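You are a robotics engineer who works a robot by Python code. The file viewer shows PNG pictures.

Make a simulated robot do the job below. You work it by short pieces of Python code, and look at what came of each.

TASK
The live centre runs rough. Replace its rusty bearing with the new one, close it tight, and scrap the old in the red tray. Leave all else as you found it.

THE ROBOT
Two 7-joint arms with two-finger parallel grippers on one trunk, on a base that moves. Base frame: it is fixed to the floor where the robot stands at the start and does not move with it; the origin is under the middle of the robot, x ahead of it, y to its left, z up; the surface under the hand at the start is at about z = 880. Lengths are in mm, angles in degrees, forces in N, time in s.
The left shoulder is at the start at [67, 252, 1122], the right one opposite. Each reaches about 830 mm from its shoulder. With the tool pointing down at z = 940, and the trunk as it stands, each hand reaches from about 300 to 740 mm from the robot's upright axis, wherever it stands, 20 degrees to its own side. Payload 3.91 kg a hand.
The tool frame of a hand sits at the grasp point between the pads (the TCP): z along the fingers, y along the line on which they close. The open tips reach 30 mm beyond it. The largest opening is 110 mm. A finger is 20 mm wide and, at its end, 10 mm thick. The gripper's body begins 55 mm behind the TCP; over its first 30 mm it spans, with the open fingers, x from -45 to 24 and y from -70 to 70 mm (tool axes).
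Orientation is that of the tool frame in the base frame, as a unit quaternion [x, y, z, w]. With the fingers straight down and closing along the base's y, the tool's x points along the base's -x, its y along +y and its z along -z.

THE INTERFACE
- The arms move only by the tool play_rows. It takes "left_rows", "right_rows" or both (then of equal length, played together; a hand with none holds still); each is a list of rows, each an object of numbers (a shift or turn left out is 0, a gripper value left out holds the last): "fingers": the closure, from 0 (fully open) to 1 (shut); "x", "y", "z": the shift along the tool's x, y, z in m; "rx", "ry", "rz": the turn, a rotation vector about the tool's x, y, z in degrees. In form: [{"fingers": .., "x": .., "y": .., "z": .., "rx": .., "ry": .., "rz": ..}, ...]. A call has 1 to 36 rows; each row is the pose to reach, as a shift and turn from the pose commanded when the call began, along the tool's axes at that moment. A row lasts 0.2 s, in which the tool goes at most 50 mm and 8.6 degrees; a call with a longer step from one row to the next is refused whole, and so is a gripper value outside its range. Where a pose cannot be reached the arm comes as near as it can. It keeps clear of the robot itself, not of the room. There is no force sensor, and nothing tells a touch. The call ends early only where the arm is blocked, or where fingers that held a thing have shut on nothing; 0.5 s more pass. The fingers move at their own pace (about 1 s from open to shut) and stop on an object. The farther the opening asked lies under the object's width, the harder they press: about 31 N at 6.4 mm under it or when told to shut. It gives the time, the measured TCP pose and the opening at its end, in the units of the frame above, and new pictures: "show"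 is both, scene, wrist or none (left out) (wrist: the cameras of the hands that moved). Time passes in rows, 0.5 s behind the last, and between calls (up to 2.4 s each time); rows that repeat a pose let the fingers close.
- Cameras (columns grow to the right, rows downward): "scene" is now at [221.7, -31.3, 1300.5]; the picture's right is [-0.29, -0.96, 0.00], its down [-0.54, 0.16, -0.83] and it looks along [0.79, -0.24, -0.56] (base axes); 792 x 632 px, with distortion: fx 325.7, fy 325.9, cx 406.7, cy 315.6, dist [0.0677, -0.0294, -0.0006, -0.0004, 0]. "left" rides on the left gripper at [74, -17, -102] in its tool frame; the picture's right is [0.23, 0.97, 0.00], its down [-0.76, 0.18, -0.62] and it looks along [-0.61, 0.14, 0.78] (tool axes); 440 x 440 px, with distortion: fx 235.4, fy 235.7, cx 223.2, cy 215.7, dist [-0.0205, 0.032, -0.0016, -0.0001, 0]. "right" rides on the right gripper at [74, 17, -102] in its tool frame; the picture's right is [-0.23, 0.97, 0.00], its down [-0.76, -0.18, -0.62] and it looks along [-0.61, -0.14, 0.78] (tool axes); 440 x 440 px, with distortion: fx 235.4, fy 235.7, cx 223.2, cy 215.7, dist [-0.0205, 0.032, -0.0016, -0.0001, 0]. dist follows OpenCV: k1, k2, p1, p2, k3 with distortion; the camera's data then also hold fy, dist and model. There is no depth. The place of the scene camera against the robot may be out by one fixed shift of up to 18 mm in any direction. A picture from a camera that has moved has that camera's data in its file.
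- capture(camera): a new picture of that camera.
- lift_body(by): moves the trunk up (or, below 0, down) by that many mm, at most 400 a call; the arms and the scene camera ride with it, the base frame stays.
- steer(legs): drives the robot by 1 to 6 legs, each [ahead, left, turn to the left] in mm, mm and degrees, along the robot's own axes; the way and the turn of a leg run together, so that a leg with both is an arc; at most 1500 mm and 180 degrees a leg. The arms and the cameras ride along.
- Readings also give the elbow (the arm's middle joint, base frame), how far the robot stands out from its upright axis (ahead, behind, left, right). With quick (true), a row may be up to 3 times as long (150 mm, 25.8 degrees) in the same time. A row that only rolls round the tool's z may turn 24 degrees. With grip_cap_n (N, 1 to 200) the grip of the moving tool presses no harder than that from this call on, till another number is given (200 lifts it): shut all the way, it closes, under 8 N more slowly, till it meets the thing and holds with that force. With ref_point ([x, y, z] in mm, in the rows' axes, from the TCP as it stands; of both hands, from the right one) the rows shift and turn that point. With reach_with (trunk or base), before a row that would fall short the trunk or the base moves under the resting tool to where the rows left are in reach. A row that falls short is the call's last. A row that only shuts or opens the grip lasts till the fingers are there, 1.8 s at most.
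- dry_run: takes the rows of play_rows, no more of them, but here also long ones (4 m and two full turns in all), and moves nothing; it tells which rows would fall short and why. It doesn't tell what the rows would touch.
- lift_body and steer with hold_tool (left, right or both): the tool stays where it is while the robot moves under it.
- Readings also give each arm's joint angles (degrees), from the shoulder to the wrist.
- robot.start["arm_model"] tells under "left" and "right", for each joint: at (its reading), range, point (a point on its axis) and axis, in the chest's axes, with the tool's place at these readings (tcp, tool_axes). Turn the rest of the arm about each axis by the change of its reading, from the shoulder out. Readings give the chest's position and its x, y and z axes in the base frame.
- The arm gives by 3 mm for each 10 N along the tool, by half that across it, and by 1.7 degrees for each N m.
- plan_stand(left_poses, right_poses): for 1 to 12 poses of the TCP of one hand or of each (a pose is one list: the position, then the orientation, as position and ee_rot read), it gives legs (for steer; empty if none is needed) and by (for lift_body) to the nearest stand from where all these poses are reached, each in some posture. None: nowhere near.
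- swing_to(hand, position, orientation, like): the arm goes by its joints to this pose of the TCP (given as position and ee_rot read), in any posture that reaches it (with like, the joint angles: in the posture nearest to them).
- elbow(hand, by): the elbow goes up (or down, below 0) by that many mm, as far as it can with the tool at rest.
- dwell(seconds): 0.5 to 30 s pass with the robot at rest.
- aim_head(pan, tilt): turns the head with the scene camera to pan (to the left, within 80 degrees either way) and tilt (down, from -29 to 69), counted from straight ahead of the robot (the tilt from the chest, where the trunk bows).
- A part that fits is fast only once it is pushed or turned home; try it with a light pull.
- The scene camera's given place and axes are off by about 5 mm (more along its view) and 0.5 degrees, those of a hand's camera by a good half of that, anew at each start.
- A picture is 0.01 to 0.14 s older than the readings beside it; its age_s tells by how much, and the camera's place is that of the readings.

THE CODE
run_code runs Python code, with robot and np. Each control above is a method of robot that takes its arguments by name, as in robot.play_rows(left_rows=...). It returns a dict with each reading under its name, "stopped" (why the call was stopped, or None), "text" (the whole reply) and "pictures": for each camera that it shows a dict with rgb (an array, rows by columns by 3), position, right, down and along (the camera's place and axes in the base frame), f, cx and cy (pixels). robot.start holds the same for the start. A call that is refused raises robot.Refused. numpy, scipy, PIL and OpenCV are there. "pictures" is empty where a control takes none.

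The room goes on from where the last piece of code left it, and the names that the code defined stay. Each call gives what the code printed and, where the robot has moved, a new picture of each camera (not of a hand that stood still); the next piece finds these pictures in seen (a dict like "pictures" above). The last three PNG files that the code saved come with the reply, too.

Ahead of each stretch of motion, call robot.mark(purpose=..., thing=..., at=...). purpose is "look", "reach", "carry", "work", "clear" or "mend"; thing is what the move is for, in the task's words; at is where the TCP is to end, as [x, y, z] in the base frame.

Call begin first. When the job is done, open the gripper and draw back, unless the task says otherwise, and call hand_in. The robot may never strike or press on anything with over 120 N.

Request:
begin()

```text
The code runs in /workdir/runs/start0.
clock: 0.0
left_position: [443.0, 120.7, 1252.6]
left_ee_rot: [0.0, 1.0, 0.0, 0.0]
left_opening: 110.0
left_joint angles: [151.0, 25.3, -78.9, 85.6, -59.5, 115.2, -109.7]
left_elbow: [325.7, 368.0, 1296.4]
right_position: [366.5, -230.8, 1235.9]
right_ee_rot: [0.001, 1.0, 0.001, 0.0]
right_opening: 109.9
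right_joint angles: [16.8, 142.1, 45.4, 107.6, -34.3, 92.4, -133.8]
right_elbow: [140.5, -438.3, 1390.0]
trunk travel left (down, up): [-386.0, 129.0]
robot x, y, heading: [2.1, 1.8, -0.3]
stands out: [490.0, 296.0, 440.0, 519.0]
chest position: [48.9, 0.3, 1131.6]
chest axes: [[0.8822, 0.0, -0.4709], [0.0, 1.0, 0.0], [0.4709, 0.0, 0.8822]]
head pan, tilt: [-17.1, 34.1]
at 0 s; pictures: scene, right, left
```

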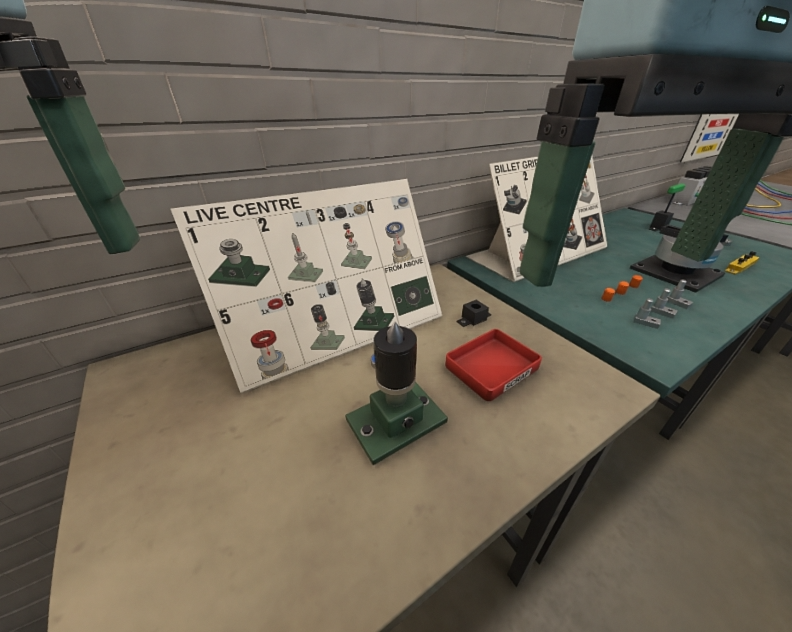

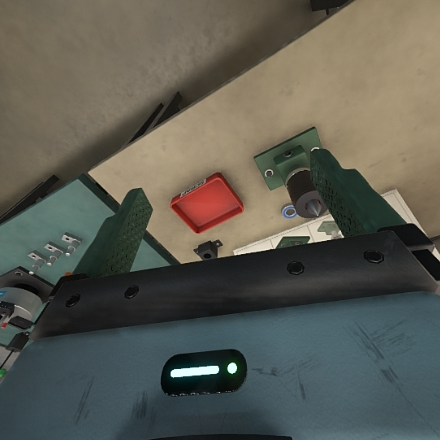

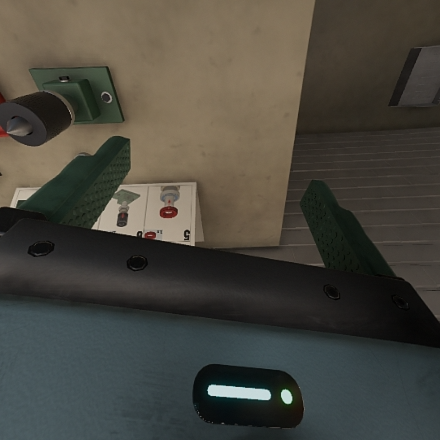

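```python
from PIL import Image
import cv2
S=robot.start
print(S.keys())
for k,v in S['pictures'].items():
    print(k,{a:b for a,b in v.items() if a!='rgb'})
print(S['arm_model'])
def crop(p,box,sc,name):
    im=Image.fromarray(p['rgb'] if isinstance(p,dict) else p).crop(box)
    im=im.resize((int(im.width*sc),int(im.height*sc)),Image.BICUBIC); im.save(name)
crop(S['pictures']['scene'],(165,170,455,400),4.5,'a.png')
crop(S['pictures']['scene'],(330,280,560,480),5,'b.png')
crop(S['pictures']['right'],(160,110,360,280),5,'c.png')
```

```text
dict_keys(['stopped', 'text', 'clock', 'left_position', 'left_ee_rot', 'left_opening', 'left_joint angles', 'left_elbow', 'right_position', 'right_ee_rot', 'right_opening', 'right_joint angles', 'right_elbow', 'trunk travel left (down, up)', 'robot x, y, heading', 'stands out', 'chest position', 'chest axes', 'head pan, tilt', 'pictures', 'arm_model'])
scene {'position': array([ 221.7,  -31.3, 1300.5]), 'right': array([-0.2933, -0.956 ,  0.    ]), 'down': array([-0.5361,  0.1645, -0.828 ]), 'along': array([ 0.7916, -0.2429, -0.5607]), 'f': 325.7, 'cx': 406.7, 'cy': 315.6, 'fy': 325.9, 'dist': array([ 0.0677, -0.0294, -0.0006, -0.0004,  0.    ]), 'model': 'radial', 'age_s': 0.048}
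right {'position': array([ 290.6, -211.6, 1337.5]), 'right': array([ 2.258e-01,  9.742e-01, -7.000e-04]), 'down': array([ 0.7621, -0.1762,  0.623 ]), 'along': array([ 0.6069, -0.1411, -0.7822]), 'f': 235.4, 'cx': 223.2, 'cy': 215.7, 'fy': 235.7, 'dist': array([-0.0205,  0.032 , -0.0016, -0.0001,  0.    ]), 'model': 'radial', 'age_s': 0.022}
left {'position': array([ 369.7,  103.2, 1355.2]), 'right': array([-2.279e-01,  9.737e-01,  4.000e-04]), 'down': array([0.7612, 0.1779, 0.6237]), 'along': array([ 0.6072,  0.1425, -0.7816]), 'f': 235.4, 'cx': 223.2, 'cy': 215.7, 'fy': 235.7, 'dist': array([-0.0205,  0.032 , -0.0016, -0.0001,  0.    ]), 'model': 'radial', 'age_s': 0.042}
{'left': {'at': [150.97, 25.31, -78.94, 85.6, -59.49, 115.16, -109.73], 'range': [[-66.0, 170.0], [-23.0, 147.0], [-147.0, 147.0], [2.0, 144.0], [-164.0, 164.0], [-115.0, 115.0], [-172.0, 172.0]], 'point': [[20.0, 182.0, 0.0], [20.0, 252.0, 0.0], [63.8, 294.7, 78.9], [167.1, 367.7, 276.8], [187.0, 298.8, 350.5], [201.5, 120.8, 459.0], [227.4, 120.8, 410.4]], 'axis': [[0.0, -1.0, 0.0], [-0.8743, 0.0, 0.4853], [-0.4387, -0.4275, -0.7904], [0.8979, -0.1735, -0.4046], [-0.0694, 0.8518, -0.5193], [0.8304, 0.3379, 0.4431], [-0.4709, 0.0003, 0.8822]], 'slides': [False, False, False, False, False, False, False], 'tcp': [290.9, 120.8, 291.3], 'tool_axes': [[-0.8822, -0.0003, -0.4709], [-0.0002, 1.0, -0.0004], [0.4709, -0.0003, -0.8822]]}, 'right': {'at': [16.77, 142.15, 45.35, 107.62, -34.27, 92.42, -133.8], 'range': [[-66.0, 170.0], [-23.0, 147.0], [-147.0, 147.0], [2.0, 144.0], [-164.0, 164.0], [-115.0, 115.0], [-172.0, 172.0]], 'point': [[20.0, -182.0, 0.0], [20.0, -252.0, 0.0], [-2.7, -313.3, 75.5], [-39.4, -439.4, 270.2], [17.0, -380.9, 333.1], [140.3, -230.3, 408.9], [166.2, -230.3, 360.4]], 'axis': [[0.0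, -1.0, 0.0], [-0.9575, 0.0, -0.2886], [-0.2279, -0.6136, 0.756], [-0.8056, 0.5549, 0.2076], [0.5901, 0.7212, 0.3629], [-0.6367, 0.6921, -0.34], [0.471, -0.0001, -0.8821]], 'slides': [False, False, False, False, False, False, False], 'tcp': [229.8, -230.3, 241.3], 'tool_axes': [[-0.8821, 0.0, -0.471], [0.0, 1.0, -0.0001], [0.471, -0.0001, -0.8821]]}}
at 0 s; pictures: a.png, b.png, c.png
```

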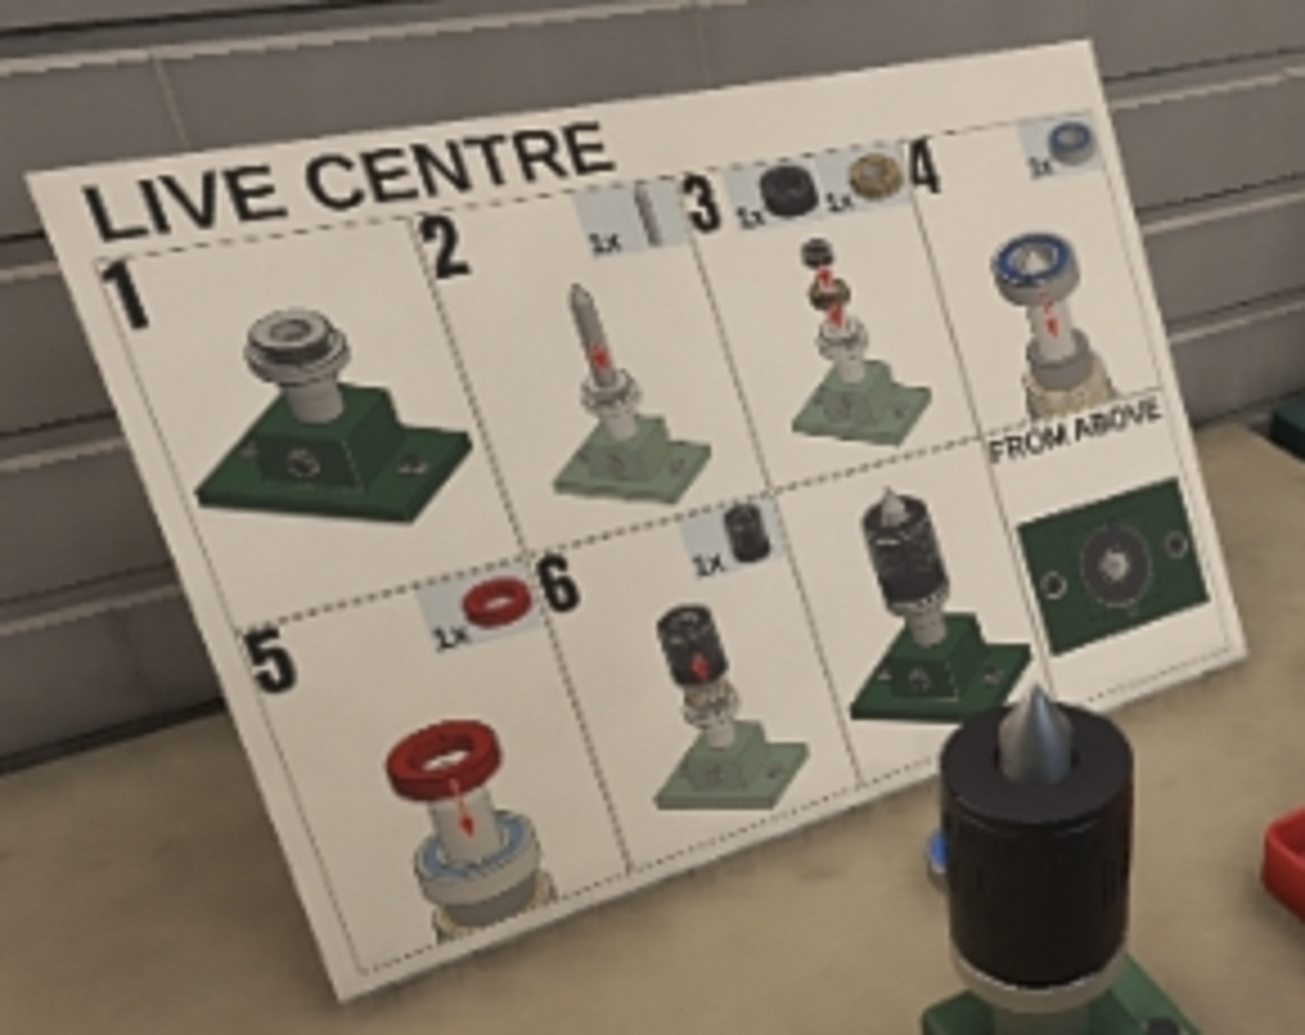

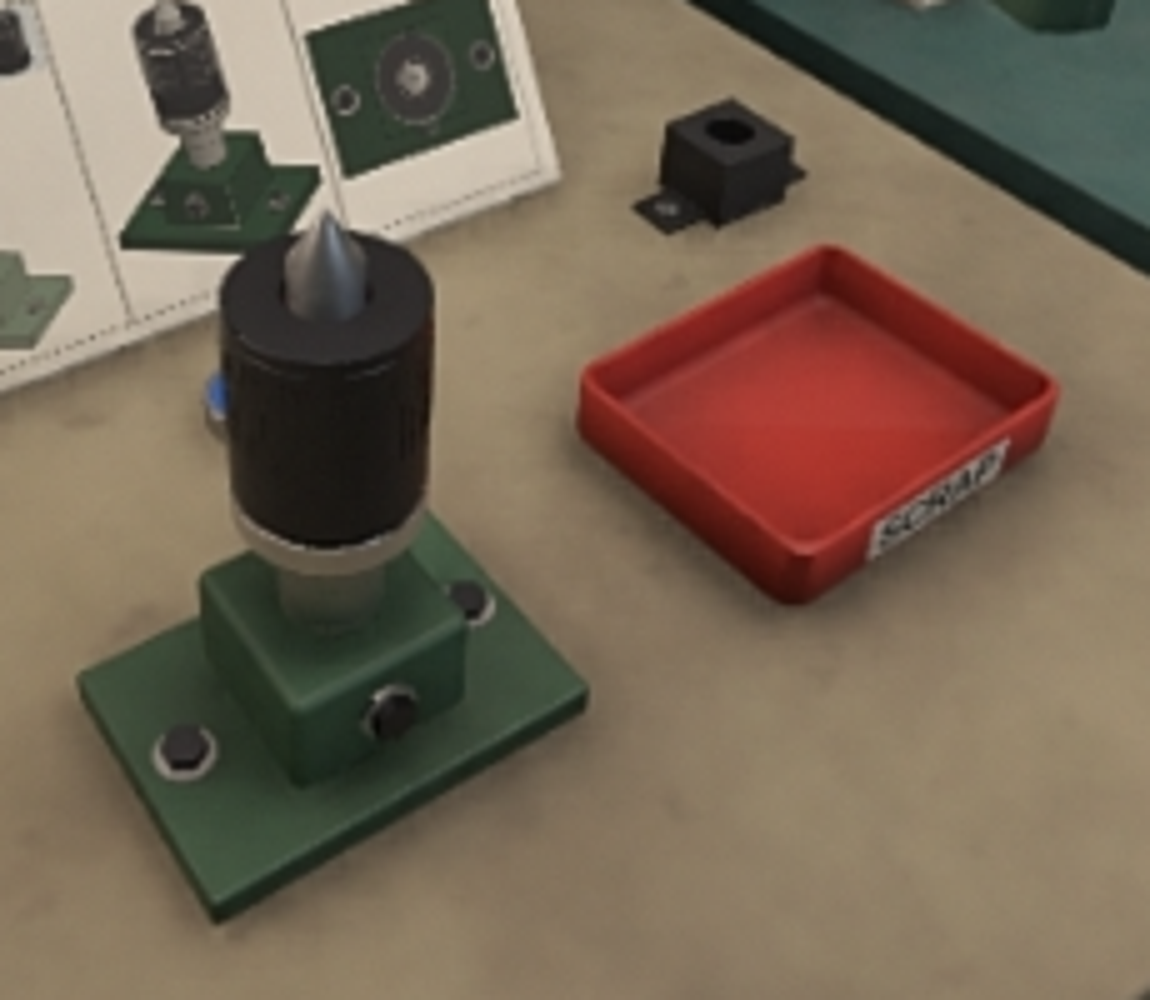

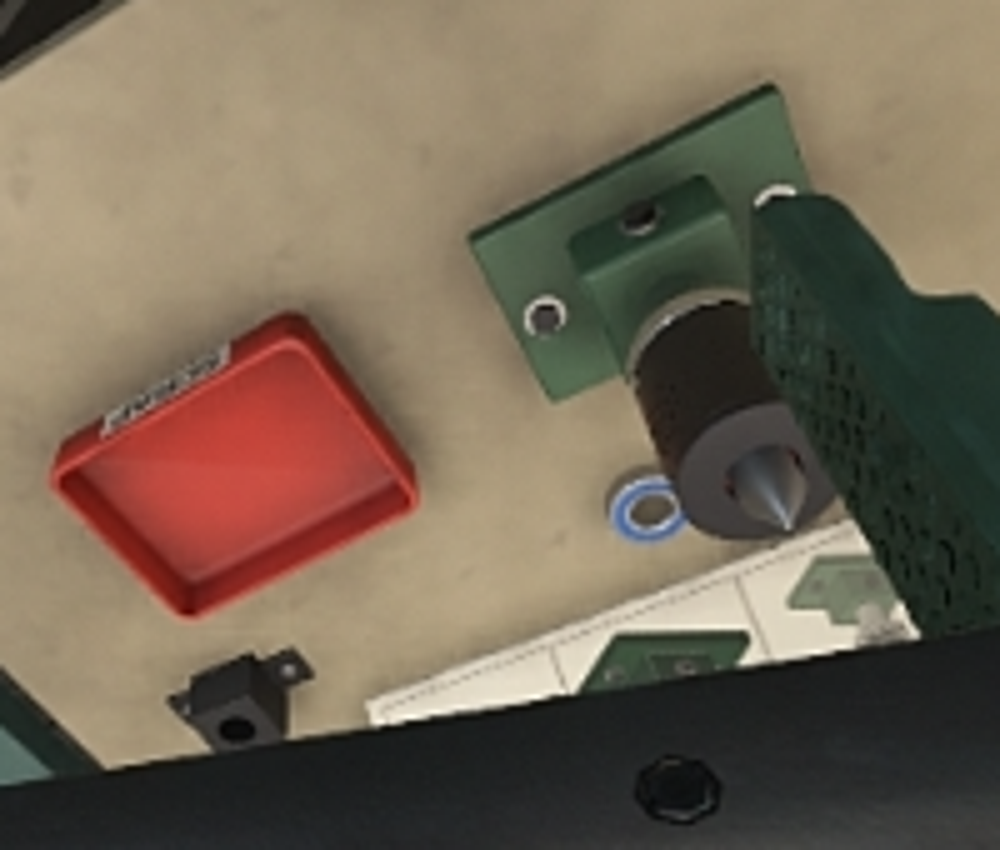

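```python
from scipy.spatial.transform import Rotation as R
from scipy.optimize import least_squares
def Kof(p): return np.array([[p['f'],0,p['cx']],[0,p.get('fy',p['f']),p['cy']],[0,0,1.]])
def Rof(p):
    M=np.array([p['right'],p['down'],p['along']],float).T
    u,s,vt=np.linalg.svd(M); return u@vt
def ray(p,uv):
    n=cv2.undistortPoints(np.array([[uv]],float),Kof(p),np.array(p['dist'],float))[0,0]
    d=Rof(p)@np.array([n[0],n[1],1.]); return np.array(p['position'],float),d/np.linalg.norm(d)
def onz(p,uv,z):
    o,d=ray(p,uv); return o+d*(z-o[2])/d[2]
def proj(p,X):
    X=np.atleast_2d(np.array(X,float)); Xc=(X-np.array(p['position']))@Rof(p)
    uv,_=cv2.projectPoints(Xc,np.zeros(3),np.zeros(3),Kof(p),np.array(p['dist'],float)); return uv[:,0]
def tri(*obs):
    A=np.zeros((3,3));b=np.zeros(3);rs=[]
    for p,uv in obs:
        o,d=ray(p,uv);M=np.eye(3)-np.outer(d,d);A+=M;b+=M@o;rs.append((o,M))
    X=np.linalg.solve(A,b); return X,[round(float(np.linalg.norm(M@(X-o))),1) for o,M in rs]
np.set_printoptions(precision=2,suppress=True)
P0=S['pictures']
crop(P0['left'],(0,50,150,200),7,'a.png')
crop(P0['left'],(60,170,220,260),7,'b.png')
sc,rt,lf=P0['scene'],P0['right'],P0['left']
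print('tip',tri((sc,(330+329/5,280+212/5)),(rt,(160+787/5,110+530/5)),(lf,(7,131))))
print('plate corner near-right top',tri((sc,(330+587/5,280+687/5)),(rt,(160+470/5,110+240/5)),(lf,(28.5,69))))
print('plate corner near-left top',tri((sc,(330+217/5,280+903/5)),(rt,(160+775/5,110+91/5)),(lf,(107,67))))
print('hole', tri((sc,(330+730/5,280+131/5)),(rt,(160+236/5,110+728/5))))
print('bearing',onz(rt,(160+650/5,110+509/5),890))
```

```text
tip (array([ 527.07, -120.85, 1073.28]), [9.2, 6.2, 4.8])
plate corner near-right top (array([ 501.92, -190.92,  902.03]), [10.6, 7.1, 4.9])
plate corner near-left top (array([469.85, -71.4 , 897.08]), [10.1, 7.4, 6.0])
hole (array([ 757.09, -360.78,  907.54]), [6.5, 6.5])
bearing [ 662.36 -133.35  890.  ]
at 0 s; pictures: a.png, b.png
```

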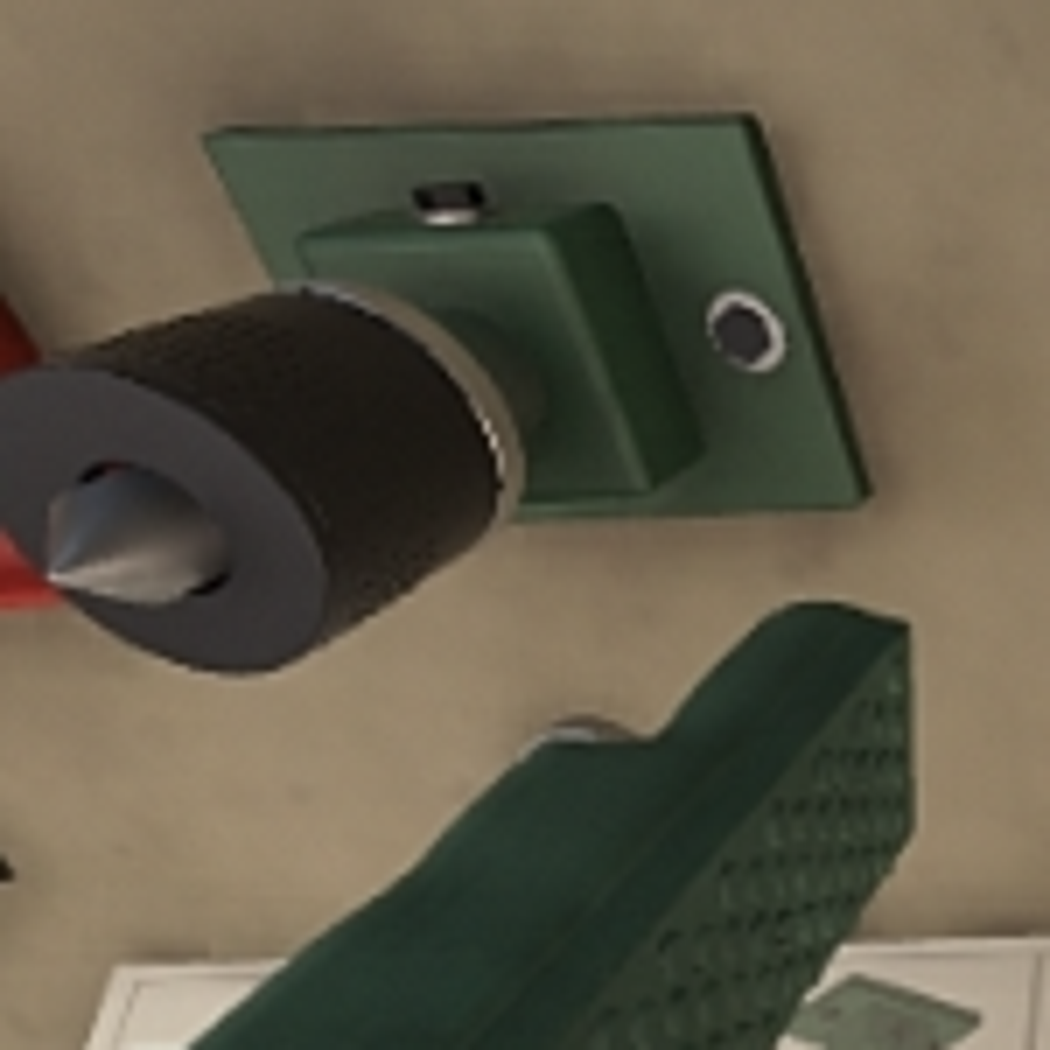

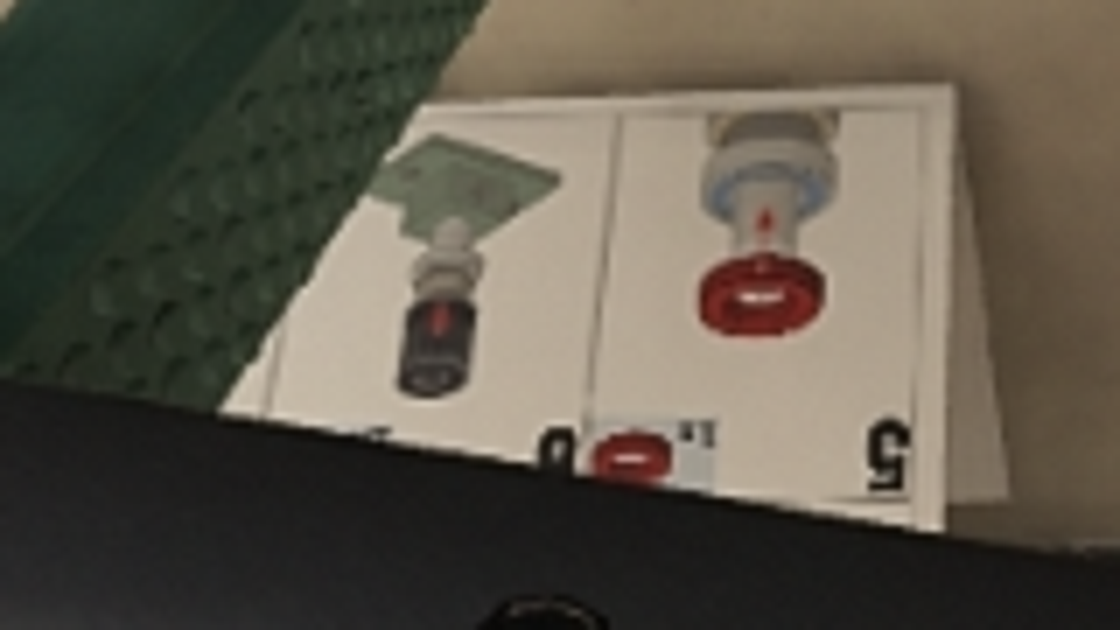

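```python
obs={'tip':((330+329/5,280+212/5),(160+787/5,110+530/5),(48/7,50+580/7)),
 'c1':((330+587/5,280+687/5),(160+470/5,110+240/5),(205/7,50+137/7)),
 'c2':((330+217/5,280+903/5),(160+775/5,110+91/5),(745/7,50+120/7)),
 'blk1':((330+465/5,280+625/5),(160+585/5,110+276/5),(300/7,50+245/7)),
 'blk2':((330+299/5,280+708/5),(160+725/5,110+210/5),(543/7,50+235/7)),
}
fix=lambda uv:(uv[0]-.5,uv[1]-.5)
Xs={}
for k,(a,b,c) in obs.items():
    X,e=tri((rt,fix(b)),(lf,fix(c)));Xs[k]=X;print(k,X,e,proj(sc,X)-np.array(fix(a)))
def res(d):
    p=dict(sc);p['position']=sc['position']+d
    return np.concatenate([proj(p,Xs[k])[0]-fix(obs[k][0]) for k in obs]+[d*0.02])
r=least_squares(res,np.zeros(3));print(r.x,r.fun)
SCD=r.x
sc2=dict(sc);sc2['position']=sc['position']+SCD
print('c3',tri((sc2,fix((330+77/5,280+678/5))),(lf,fix((858/7,50+503/7)))))
print('hole', tri((sc2,fix((330+730/5,280+131/5))),(rt,fix((160+236/5,110+728/5)))))
print('tray', tri((sc2,fix((330+800/5,280+552/5))),(rt,fix((160+298/5,110+335/5)))),tri((sc2,fix((330+1058/5,280+383/5))),(rt,fix((160+52/5,110+473/5)))),tri((sc2,fix((330+828/5,280+246/5))),(rt,fix((160+187/5,110+617/5)))),tri((sc2,fix((330+582/5,280+378/5))),(rt,fix((160+416/5,110+503/5)))))
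print('card bl',tri((sc2,fix((165+340/4.5,170+1000/4.5))),(lf,fix((60+953/7,170+85/7)))))
print('card br',tri((sc2,fix((165+1248/4.5,170+657/4.5))),(rt,fix((160+367/5,110+703/5)))))
```

```text
tip [ 527.1  -127.11 1070.59] [0.7, 0.7] [[13.06  2.71]]
c1 [ 500.94 -198.05  894.29] [1.5, 1.5] [[11.78  5.56]]
c2 [468.   -77.43 890.28] [3.0, 3.0] [[12.49  6.81]]
blk1 [ 506.95 -159.31  932.39] [1.3, 1.3] [[11.55  3.59]]
blk2 [ 492.18 -107.25  931.41] [1.8, 1.8] [[12.37  5.07]]
[-15.63 -12.58   3.66] [-0.34 -0.18 -0.34  0.86  0.8   0.47 -0.58 -0.95  0.42 -0.15 -0.31 -0.25
  0.07]
c3 (array([546.37, -50.28, 900.41]), [0.2, 0.2])
hole (array([ 718.08, -353.09,  935.46]), [1.0, 1.0])
tray (array([ 513.44, -272.86,  920.3 ]), [1.4, 1.4]) (array([ 548.29, -388.52,  931.39]), [1.2, 1.2]) (array([ 645.83, -358.41,  926.46]), [0.3, 0.3]) (array([ 610.19, -241.25,  918.  ]), [0.1, 0.1])
card bl (array([642.82, 104.12, 901.61]), [0.7, 0.7])
card br (array([ 747.47, -290.8 ,  904.24]), [0.7, 0.7])
at 0 s; pictures: none, as the robot has not moved
```

```python
def avgcap(cam,n=6):
    ps=[robot.capture(camera=cam)['pictures'][cam] for _ in range(n)]
    p=dict(ps[-1]);p['rgbf']=np.mean([q['rgb'].astype(np.float32) for q in ps],0);p['rgb']=np.clip(p['rgbf']+.5,0,255).astype(np.uint8);return p
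A0={c:avgcap(c) for c in ('scene','right','left')}
src=np.float32([[165+25/4.5,170+172/4.5],[165+1090/4.5,170+40/4.5],[165+1248/4.5,170+657/4.5],[165+340/4.5,170+1000/4.5]])-.5
H=cv2.getPerspectiveTransform(src,np.float32([[0,0],[1600,0],[1600,1000],[0,1000]]))
w=cv2.warpPerspective(A0['scene']['rgb'],H,(1600,1000),flags=cv2.INTER_LANCZOS4)
Image.fromarray(w).save('a.png')
def gam(p,g=0.6): return (255*(p['rgb']/255.)**g).astype(np.uint8)
crop(gam(A0['scene']),(350,310,450,440),9,'b.png')
r=robot.capture(camera='scene');print(r['text'])
```

```text
taken
at 0 s; pictures: a.png, b.png
```

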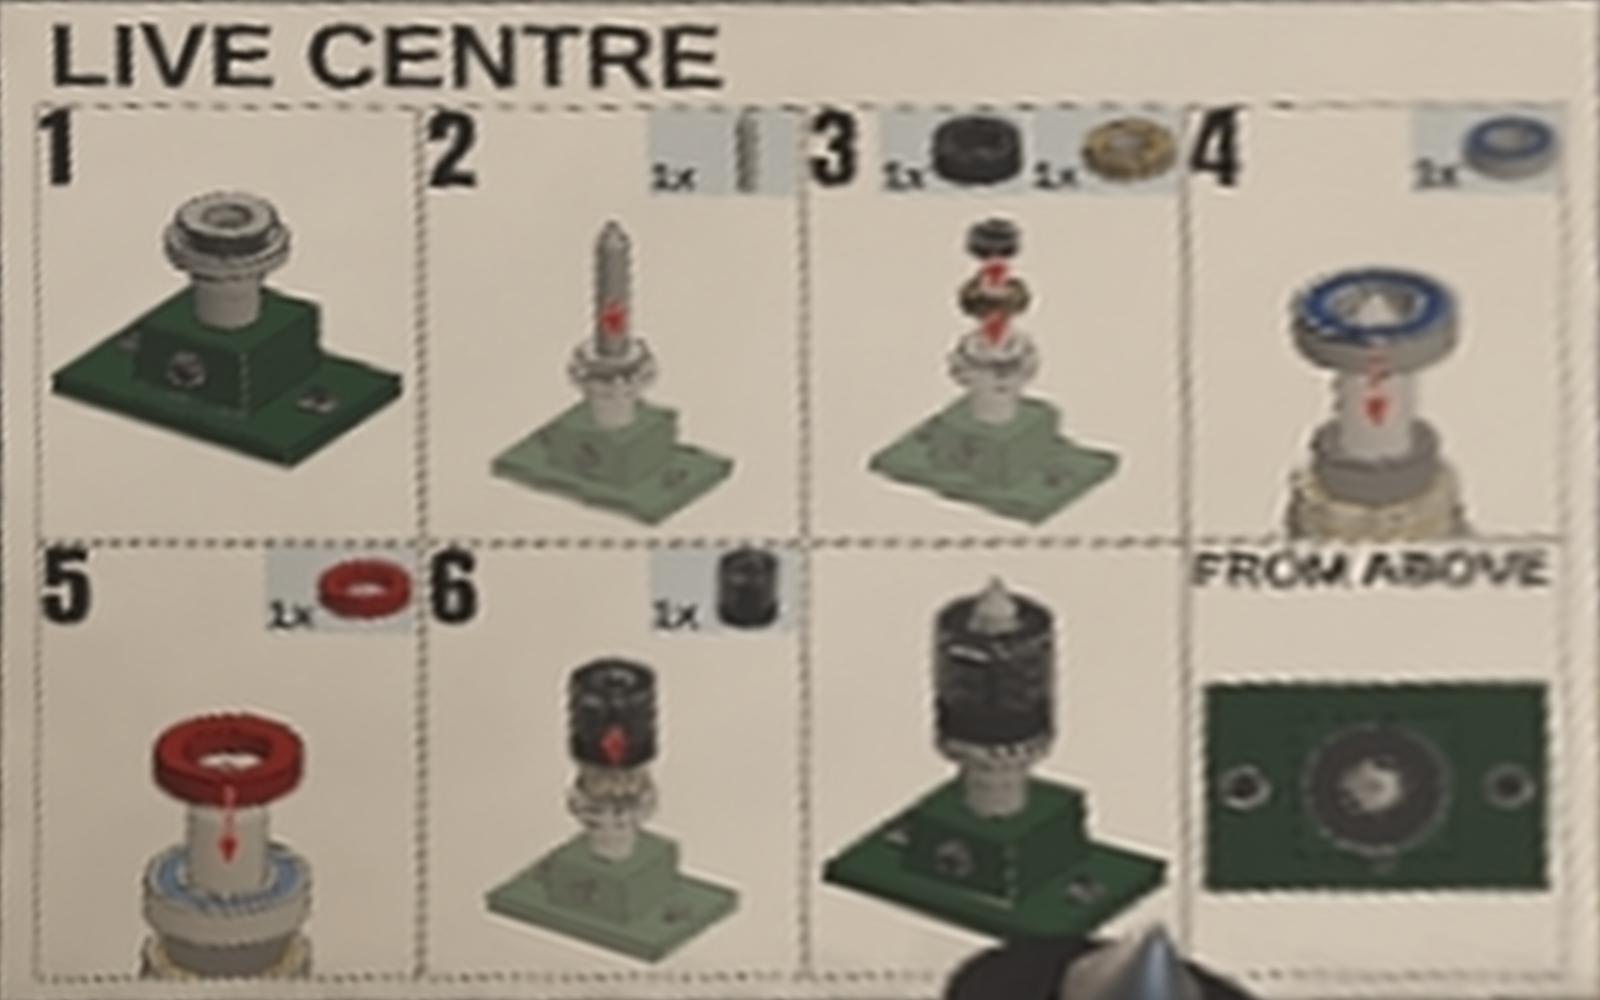

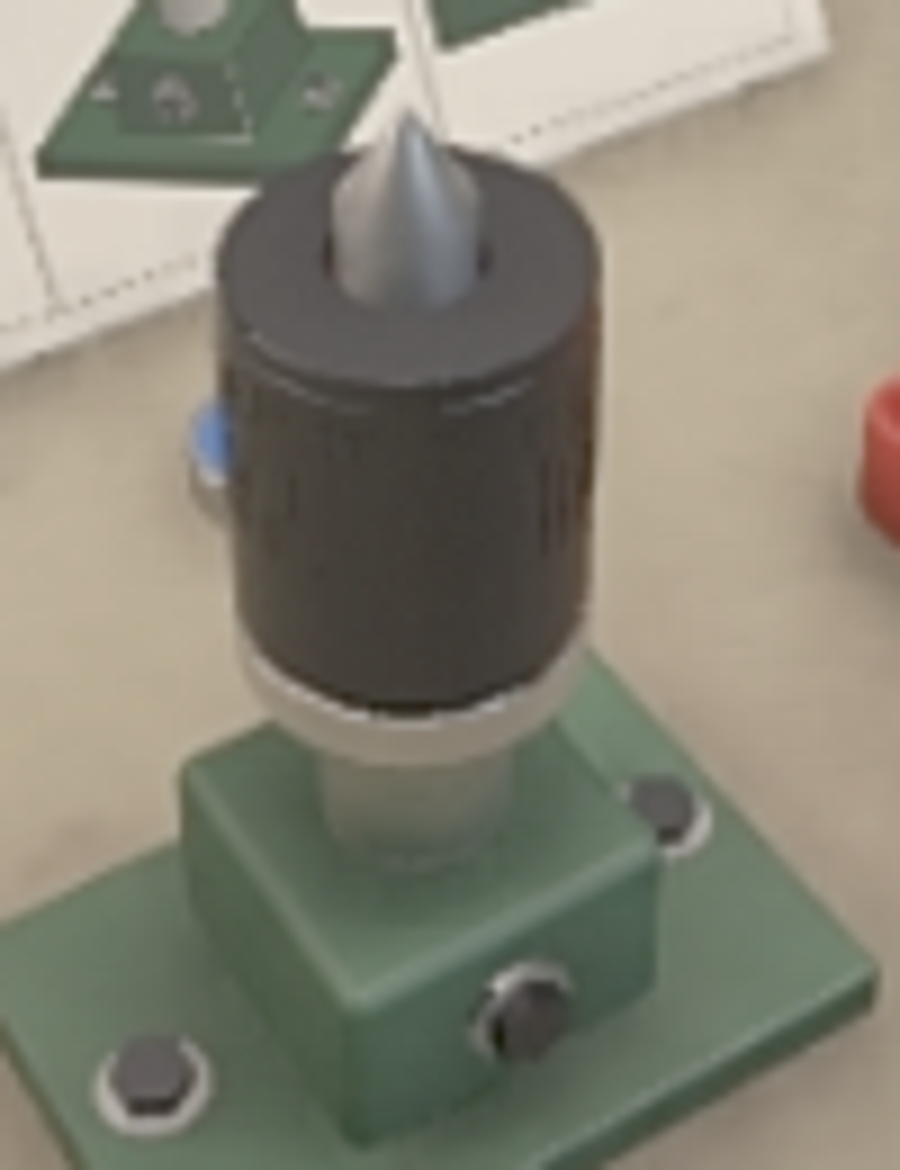

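```python
from PIL import ImageDraw
def circ(c,r,z,n=72):
    t=np.linspace(0,2*np.pi,n+1);return np.c_[c[0]+r*np.cos(t),c[1]+r*np.sin(t),np.full(n+1,z)]
def overlay(p,box,s,name,curves=(),pts=(),g=0.7):
    im=Image.fromarray(gam(p,g)).crop(box);im=im.resize((int(im.width*s),int(im.height*s)),Image.BICUBIC);d=ImageDraw.Draw(im)
    T=lambda uv:(uv+.5-np.array(box[:2]))*s
    cols=['yellow','cyan','magenta','lime','orange','white']
    for i,c in enumerate(curves):
        for q in T(proj(p,c)): d.ellipse([q[0]-1,q[1]-1,q[0]+1,q[1]+1],fill=cols[i%6])
    for X in pts:
        q=T(proj(p,X))[0];d.line([q[0]-6,q[1],q[0]+6,q[1]],fill='red');d.line([q[0],q[1]-6,q[0],q[1]+6],fill='red')
    if name: im.save(name)
    return im
C=np.array([527.1,-127.1])
cv=[circ(C,27,1042),circ(C,10,1042),circ(C,27,968),circ(C,27.5,958)]
s2=dict(A0['scene']);s2['position']=s2['position']+SCD
overlay(s2,(350,310,450,440),8,'a.png',cv,[[*C,1070.6]])
overlay(A0['left'],(0,50,150,200),6,'b.png',cv,[[*C,1070.6]])
R0=R.from_quat([0,1,0,0])
def ori(yaw): return R.from_euler('z',yaw,degrees=True)*R0
CMD={'right':[np.array(S['right_position'],float),0.0],'left':[np.array(S['left_position'],float),0.0]}
def mkrows(hand,way):
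    p0,y0=CMD[hand];Ri=ori(y0).inv();rows=[]
    for w in way:
        d=Ri.apply(np.array(w[0],float)-p0)/1000
        r={'x':float(d[0]),'y':float(d[1]),'z':float(d[2]),'rz':float(-(w[1]-y0))}
        if len(w)>2 and w[2] is not None:r['fingers']=float(w[2])
        rows.append(r)
    return rows
for Y in (-200,-240,-270,-300):
    way=[(CMD['right'][0]+(np.array([*C,1130])-CMD['right'][0])*t,Y*t) for t in np.linspace(0,1,9)[1:]]+[([*C,1035],Y)]+[([*C,1035],Y+a) for a in range(30,361,30)]
    r=robot.dry_run(right_rows=mkrows('right',way));print(Y,r['text'])
print(r.keys())
```

```text
-200 right hand would fall short: row 6, 7, 8, 9, 10, 11, 12, 13, 14, 15, 16, 17, 18, 19, 20, 21 (row 6: joint 2 at its end (1 is at the shoulder); short by 8.0 mm and 7.0 degrees; another posture of the arm reaches the last pose; with reach_with the robot looks for a place from which the rows are in reach)
-240 right hand would fall short: row 6, 7, 8, 9, 10, 11, 12, 13, 14, 15, 16, 17, 18, 19, 20, 21 (row 6: joint 2 at its end (1 is at the shoulder); short by 8.0 mm and 7.0 degrees; another posture of the arm reaches the last pose; with reach_with the robot looks for a place from which the rows are in reach)
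-270 right hand would fall short: row 6, 7, 8, 9, 10, 11, 12, 13, 14, 15, 16, 17, 18, 19, 20, 21 (row 6: joint 2 at its end (1 is at the shoulder); short by 8.0 mm and 8.0 degrees; another posture of the arm reaches the last pose; with reach_with the robot looks for a place from which the rows are in reach)
-300 right hand would fall short: row 6, 7, 8, 9, 10, 11, 12, 13, 14, 15, 16, 17, 18, 19, 20, 21 (row 6: joint 2 at its end (1 is at the shoulder); short by 7.0 mm and 7.0 degrees; another posture of the arm reaches the last pose; with reach_with the robot looks for a place from which the rows are in reach)
dict_keys(['stopped', 'text', 'right hand would fall short', 'pictures'])
at 0 s; pictures: scene, a.png, b.png
```

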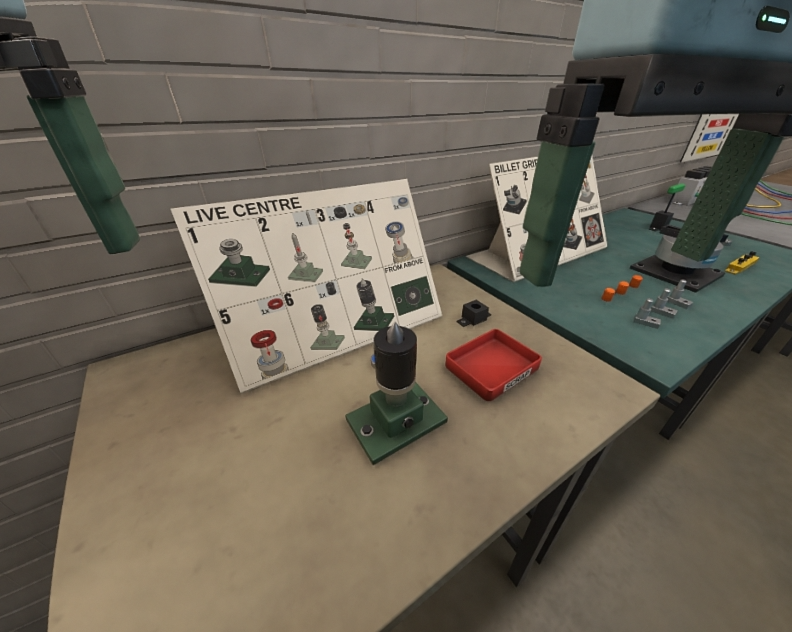

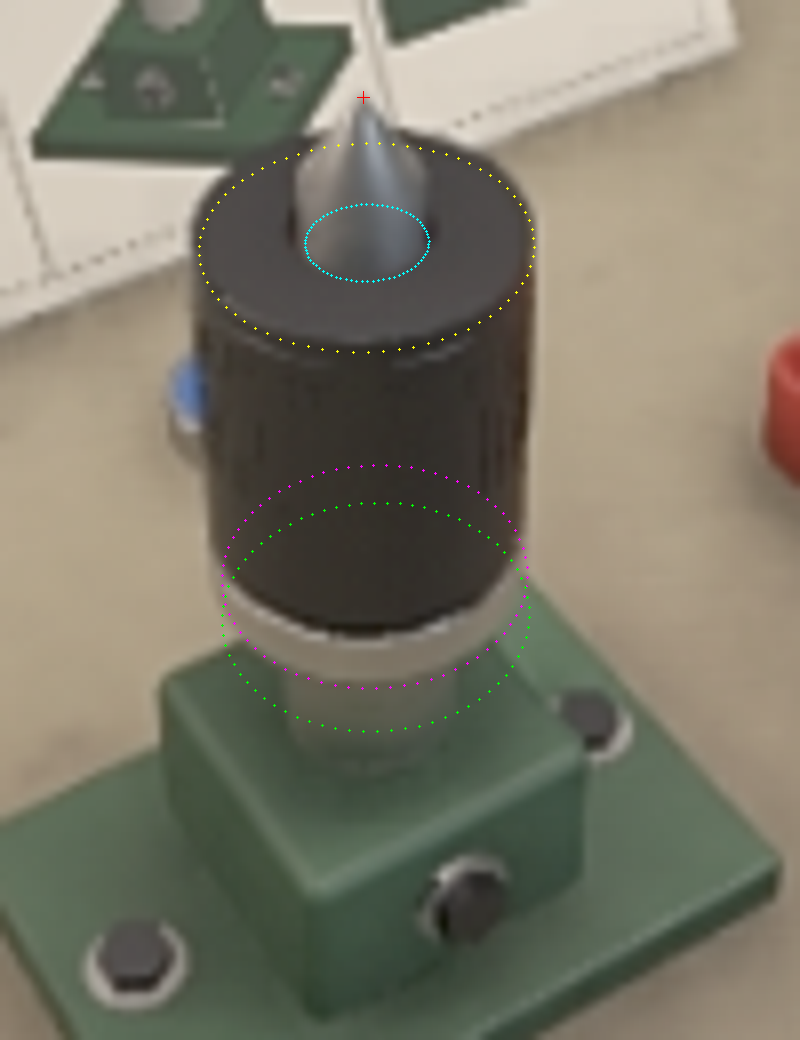

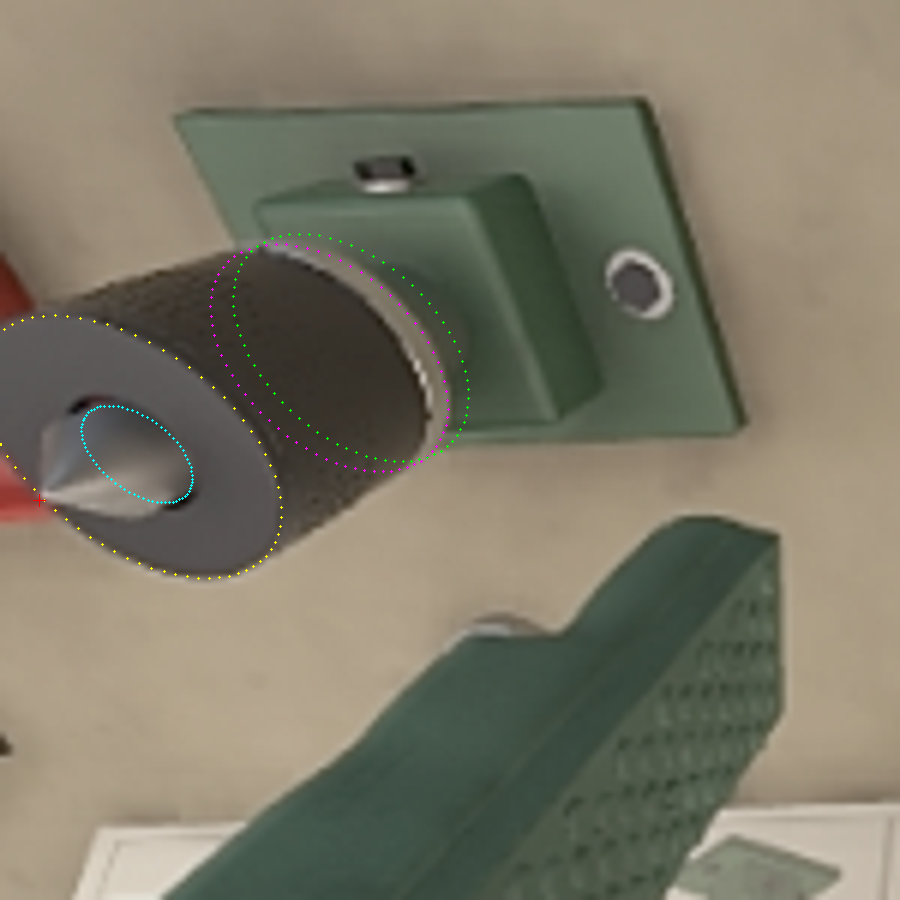

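```python
AM=S['arm_model']
CH=(np.array(S['chest position']),np.array(S['chest axes']).T)
def fk(hand,q,full=False):
    m=AM[hand];Rm=np.eye(3);t=np.zeros(3);pts=[]
    for i in range(7):
        a=np.array(m['axis'][i]);a=a/np.linalg.norm(a);p=np.array(m['point'][i]);pts.append(CH[0]+CH[1]@(Rm@p+t))
        Ri=R.from_rotvec(a*np.radians(q[i]-m['at'][i])).as_matrix()
        t=t+Rm@(p-Ri@p);Rm=Rm@Ri
    pos=CH[0]+CH[1]@(Rm@np.array(m['tcp'])+t);Rt=CH[1]@Rm@np.array(m['tool_axes']).T
    return (pos,Rt,pts) if full else (pos,Rt)
print(fk('right',AM['right']['at'],True))
def ik(hand,pos,yaw,q0,w=1e-3):
    rg=np.array(AM[hand]['range']);Rt=ori(yaw).as_matrix()
    def f(q):
        p,Rq=fk(hand,q);return np.r_[p-pos,R.from_matrix(Rq@Rt.T).as_rotvec(degrees=True)*5,(q-q0)*w]
    r=least_squares(f,np.clip(q0,rg[:,0]+.1,rg[:,1]-.1),bounds=(rg[:,0],rg[:,1]));return r.x,np.linalg.norm(r.fun[:6])
rng=np.random.default_rng(0);rg=np.array(AM['right']['range']);sol=[]
for i in range(80):
    q,e=ik('right',np.array([*C,1130.]),-180,rng.uniform(rg[:,0],rg[:,1]))
    if e<.5: sol.append((np.minimum(q-rg[:,0],rg[:,1]-q)[:6].min(),q))
sol.sort(key=lambda s:-s[0])
for m,q in sol[:30]:print(round(m),q.round(0),fk('right',q,True)[2][3].round(0))
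```

```text
(array([ 365.26, -230.  , 1236.26]), array([[-1., -0.,  0.],
       [ 0.,  1., -0.],
       [-0., -0., -1.]]), [array([  66.54, -181.7 , 1122.18]), array([  66.54, -251.7 , 1122.18]), array([  82.07, -313.  , 1199.48]), array([ 141.38, -439.1 , 1388.52]), array([ 220.75, -380.6 , 1417.46]), array([ 365.22, -230.  , 1426.26]), array([ 365.23, -230.  , 1371.28])])
19 [ 151.   25. -105.   84.  -61.   93.   56.] [ 334. -366. 1287.]
18 [147.  26. -98.  84. -65.  97.  58.] [ 343. -369. 1269.]
17 [ 153.   24. -107.   84.  -59.   92.   55.] [ 330. -364. 1294.]
16 [ 154.   24. -110.   84.  -57.   91.   54.] [ 327. -362. 1300.]
13 [141.  26. -90.  84. -70. 102.  60.] [ 354. -371. 1245.]
11 [ 139.   26.  -86.   84.  108. -104. -119.] [ 358. -371. 1235.]
7 [ 135.   26.  -81.   84.  104. -108. -118.] [ 364. -369. 1219.]
6 [134.  26. -80.  84. -76. 109.  62.] [ 365. -368. 1216.]
6 [ 164.   19. -126.   84.  -45.   82.   47.] [ 302. -337. 1343.]
2 [130.  25. -73.  84. -81. 113.  63.] [ 372. -364. 1196.]
0 [128.  24. -70.  84. -83. 115.  63.] [ 376. -361. 1187.]
0 [ 170.   14. -136.   84.  -36.   77.   41.] [ 286. -314. 1367.]
0 [128.  24. -70.  84. -83. 115.  63.] [ 376. -361. 1187.]
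0 [ 170.   14. -136.   84.  -36.   77.   41.] [ 286. -314. 1367.]
0 [ 170.   14. -136.   84.  -36.   77.   41.] [ 286. -314. 1367.]
0 [ 170.   14. -136.   84.  -36.   77.   41.] [ 286. -314. 1367.]
0 [128.  24. -70.  84. -83. 115.  63.] [ 376. -361. 1187.]
0 [ 128.   24.  -70.   84.   97. -115. -117.] [ 376. -361. 1187.]
0 [128.  24. -70.  84. -83. 115.  63.] [ 376. -361. 1187.]
0 [ 128.   24.  -70.   84.   97. -115. -117.] [ 376. -361. 1187.]
at 0 s; pictures: none, as the robot has not moved
```

```python
qg=np.array([151,25,-105,84,-61,93,56.])
for nm,pos,yaw in [('pre',[*C,1135],-270),('cap',[*C,1035],-270),('up',[*C,1150],0),('brg',[665,-133,912],0),('brgup',[640,-133,1080],0),('tray',[580,-315,930],0),('park',[440,-240,930],0),('park2',[540,20,930],0)]:
    q0=qg.copy();q0[6]=56-(yaw+180)
    q,e=ik('right',np.array(pos,float),yaw,q0);print(nm,q.round(0),round(e,1),fk('right',q,True)[2][3].round(0))
q1,_=ik('right',np.array([*C,1140.]),-270,qg+[0,0,0,0,0,0,90])
qa=np.array(AM['right']['at'])
for t in np.linspace(0,1,11):
    p,Rt,pts=fk('right',qa+(q1-qa)*t,True);print(round(t,1),p.round(0),Rt[:,2],pts[3].round(0))
for nm,uv in [('front edge a',(383,630)),('front right corner',(660,396)),('back left',(88,366)),('left edge',(49,630))]:
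    print(nm,onz(s2,uv,885))
print('card top l',[onz(s2,(170.5,208),z) for z in (1080,1100,1120)],'r',[onz(s2,(407,179),z) for z in (1080,1100,1120)])
```

```text
pre [ 151.   25. -105.   83.  -60.   94.  146.] 0.0 [ 333. -365. 1289.]
cap [ 144.   27. -109.   92.  -67.   83.  150.] 0.0 [ 349. -378. 1249.]
up [ 152.   24. -104.   81.  -59.   96. -125.] 0.0 [ 331. -361. 1294.]
brg [ 125.   10. -113.   47.  -70.   79. -146.] 0.0 [ 398. -281. 1150.]
brgup [ 140.   12. -108.   51.  -65.   94. -144.] 0.0 [ 378. -292. 1237.]
tray [ 135.   44. -117.   84.  -76.   77. -145.] 0.0 [ 317. -464. 1183.]
park [ 140.   51. -117.  120.  -83.   75. -116.] 0.0 [ 283. -495. 1196.]
park2 [ 132.    3. -111.   75.  -71.   75. -114.] 0.0 [ 393. -242. 1191.]
0.0 [ 365. -230. 1236.] [ 0. -0. -1.] [ 141. -439. 1389.]
0.1 [ 366. -326. 1258.] [ 0.12  0.16 -0.98] [  84. -495. 1350.]
0.2 [ 360. -405. 1247.] [ 0.22  0.33 -0.92] [  49. -540. 1290.]
0.3 [ 366. -452. 1209.] [ 0.26  0.5  -0.83] [  46. -570. 1221.]
0.4 [ 390. -459. 1164.] [ 0.24  0.64 -0.73] [  73. -584. 1158.]
0.5 [ 429. -426. 1127.] [ 0.15  0.73 -0.66] [ 125. -581. 1114.]
0.6 [ 469. -363. 1108.] [ 0.03  0.76 -0.65] [ 191. -561. 1099.]
0.7 [ 498. -286. 1106.] [-0.1   0.7  -0.71] [ 257. -526. 1115.]
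0.8 [ 513. -211. 1112.] [-0.16  0.54 -0.82] [ 308. -480. 1159.]
0.9 [ 520. -156. 1122.] [-0.13  0.3  -0.94] [ 335. -425. 1221.]
1.0 [ 527. -127. 1140.] [ 0.  0. -1.] [ 333. -363. 1291.]
front edge a [304.36 -51.03 885.  ]
front right corner [ 449.74 -554.75  885.  ]
back left [810.95 374.17 885.  ]
left edge [391.79 250.86 885.  ]
card top l [array([1092.12,  241.64, 1080.  ]), array([1013.06,  216.17, 1100.  ]), array([ 934.  ,  190.69, 1120.  ])] r [array([1249.93, -365.22, 1080.  ]), array([1156.79, -336.55, 1100.  ]), array([1063.66, -307.88, 1120.  ])]
at 0 s; pictures: none, as the robot has not moved
```

```python
Y0=-280.
q1,_=ik('right',np.array([*C,1155.]),Y0,qg+[0,0,0,0,0,0,100]);print(q1)
robot.mark(purpose='reach',thing='cap of the live centre',at=[float(C[0]),float(C[1]),1030])
r=robot.swing_to(hand='right',position=[float(C[0]),float(C[1]),1155.],orientation=[float(v) for v in ori(Y0).as_quat()],like=[float(v) for v in q1])
print(r['text'])
LAST=r
```

```text
[ 152.76   23.91 -103.89   80.78  -59.2    96.28  154.67]
clock: 8.8
left_position: [442.9, 120.5, 1252.6]
left_ee_rot: [0.0, 1.0, 0.0, 0.0]
left_opening: 110.0
left_joint angles: [150.9, 25.3, -78.9, 85.6, -59.5, 115.1, -109.7]
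left_elbow: [325.7, 368.0, 1296.4]
right_position: [527.7, -127.8, 1155.5]
right_ee_rot: [-0.645, 0.764, 0.003, 0.0]
right_opening: 109.9
right_joint angles: [151.8, 24.2, -102.4, 80.7, -59.9, 97.0, 154.8]
right_elbow: [333.9, -362.6, 1290.0]
trunk travel left (down, up): [-386.0, 129.0]
robot x, y, heading: [2.1, 1.8, -0.3]
stands out: [598.0, 296.0, 440.0, 436.0]
chest position: [48.8, 0.2, 1131.8]
chest axes: [[0.8824, 0.0, -0.4706], [0.0, 1.0, 0.0001], [0.4706, -0.0001, 0.8824]]
head pan, tilt: [-17.1, 34.1]
at 9 s; pictures: scene, right
```

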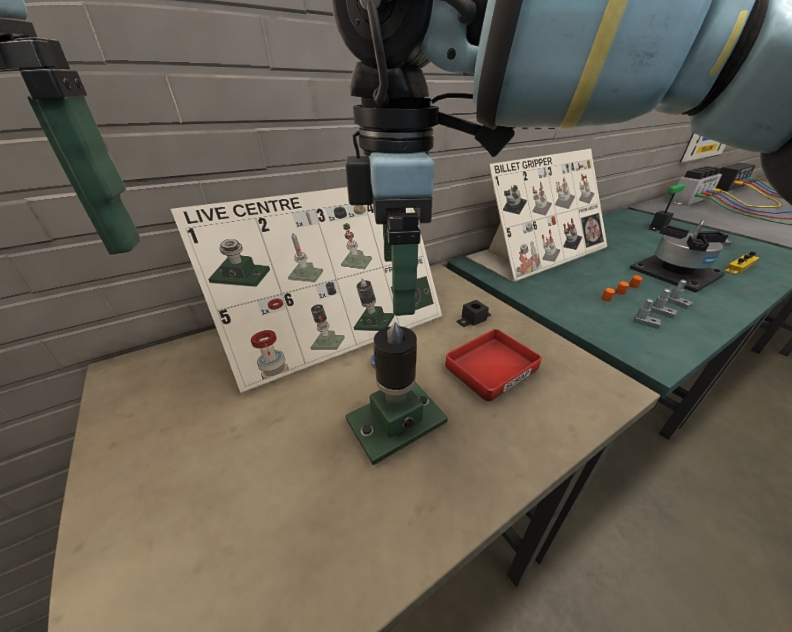

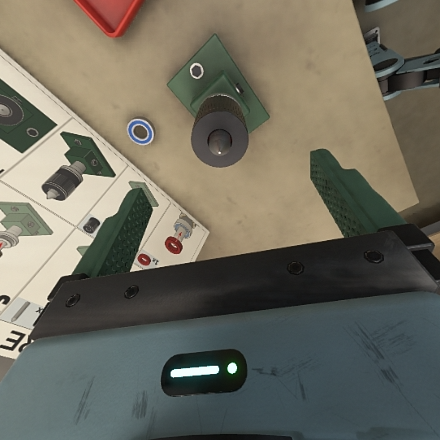

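```python
CMD['right']=[np.array([*C,1155.]),Y0]
A1={c:avgcap(c) for c in ('scene','right','left')};A1['r']=LAST;A0['r']=S
print({k:v for k,v in A1['right'].items() if not k.startswith('rgb')}); print(LAST['right_position'],LAST['right_ee_rot'])
cv=[circ(C,27.5,1044),circ(C,12,1044),circ(C,27.5,981)]
overlay(A1['right'],(110,20,290,180),7,'a.png',cv,[[*C,1070.6]])
crop(gam(A1['right']),(0,60,230,290),5,'b.png')
crop(gam(A1['left']),(0,0,220,220),5,'c.png')
```

```text
{'position': array([ 497.6, -197.5, 1256.8]), 'right': array([-0.92,  0.39,  0.  ]), 'down': array([0.3 , 0.72, 0.63]), 'along': array([ 0.24,  0.58, -0.78]), 'f': 235.4, 'cx': 223.2, 'cy': 215.7, 'fy': 235.7, 'dist': array([-0.02,  0.03, -0.  , -0.  ,  0.  ]), 'model': 'radial', 'age_s': 0.043}
[527.7, -127.8, 1155.5] [-0.645, 0.764, 0.003, 0.0]
at 9 s; pictures: a.png, b.png, c.png
```

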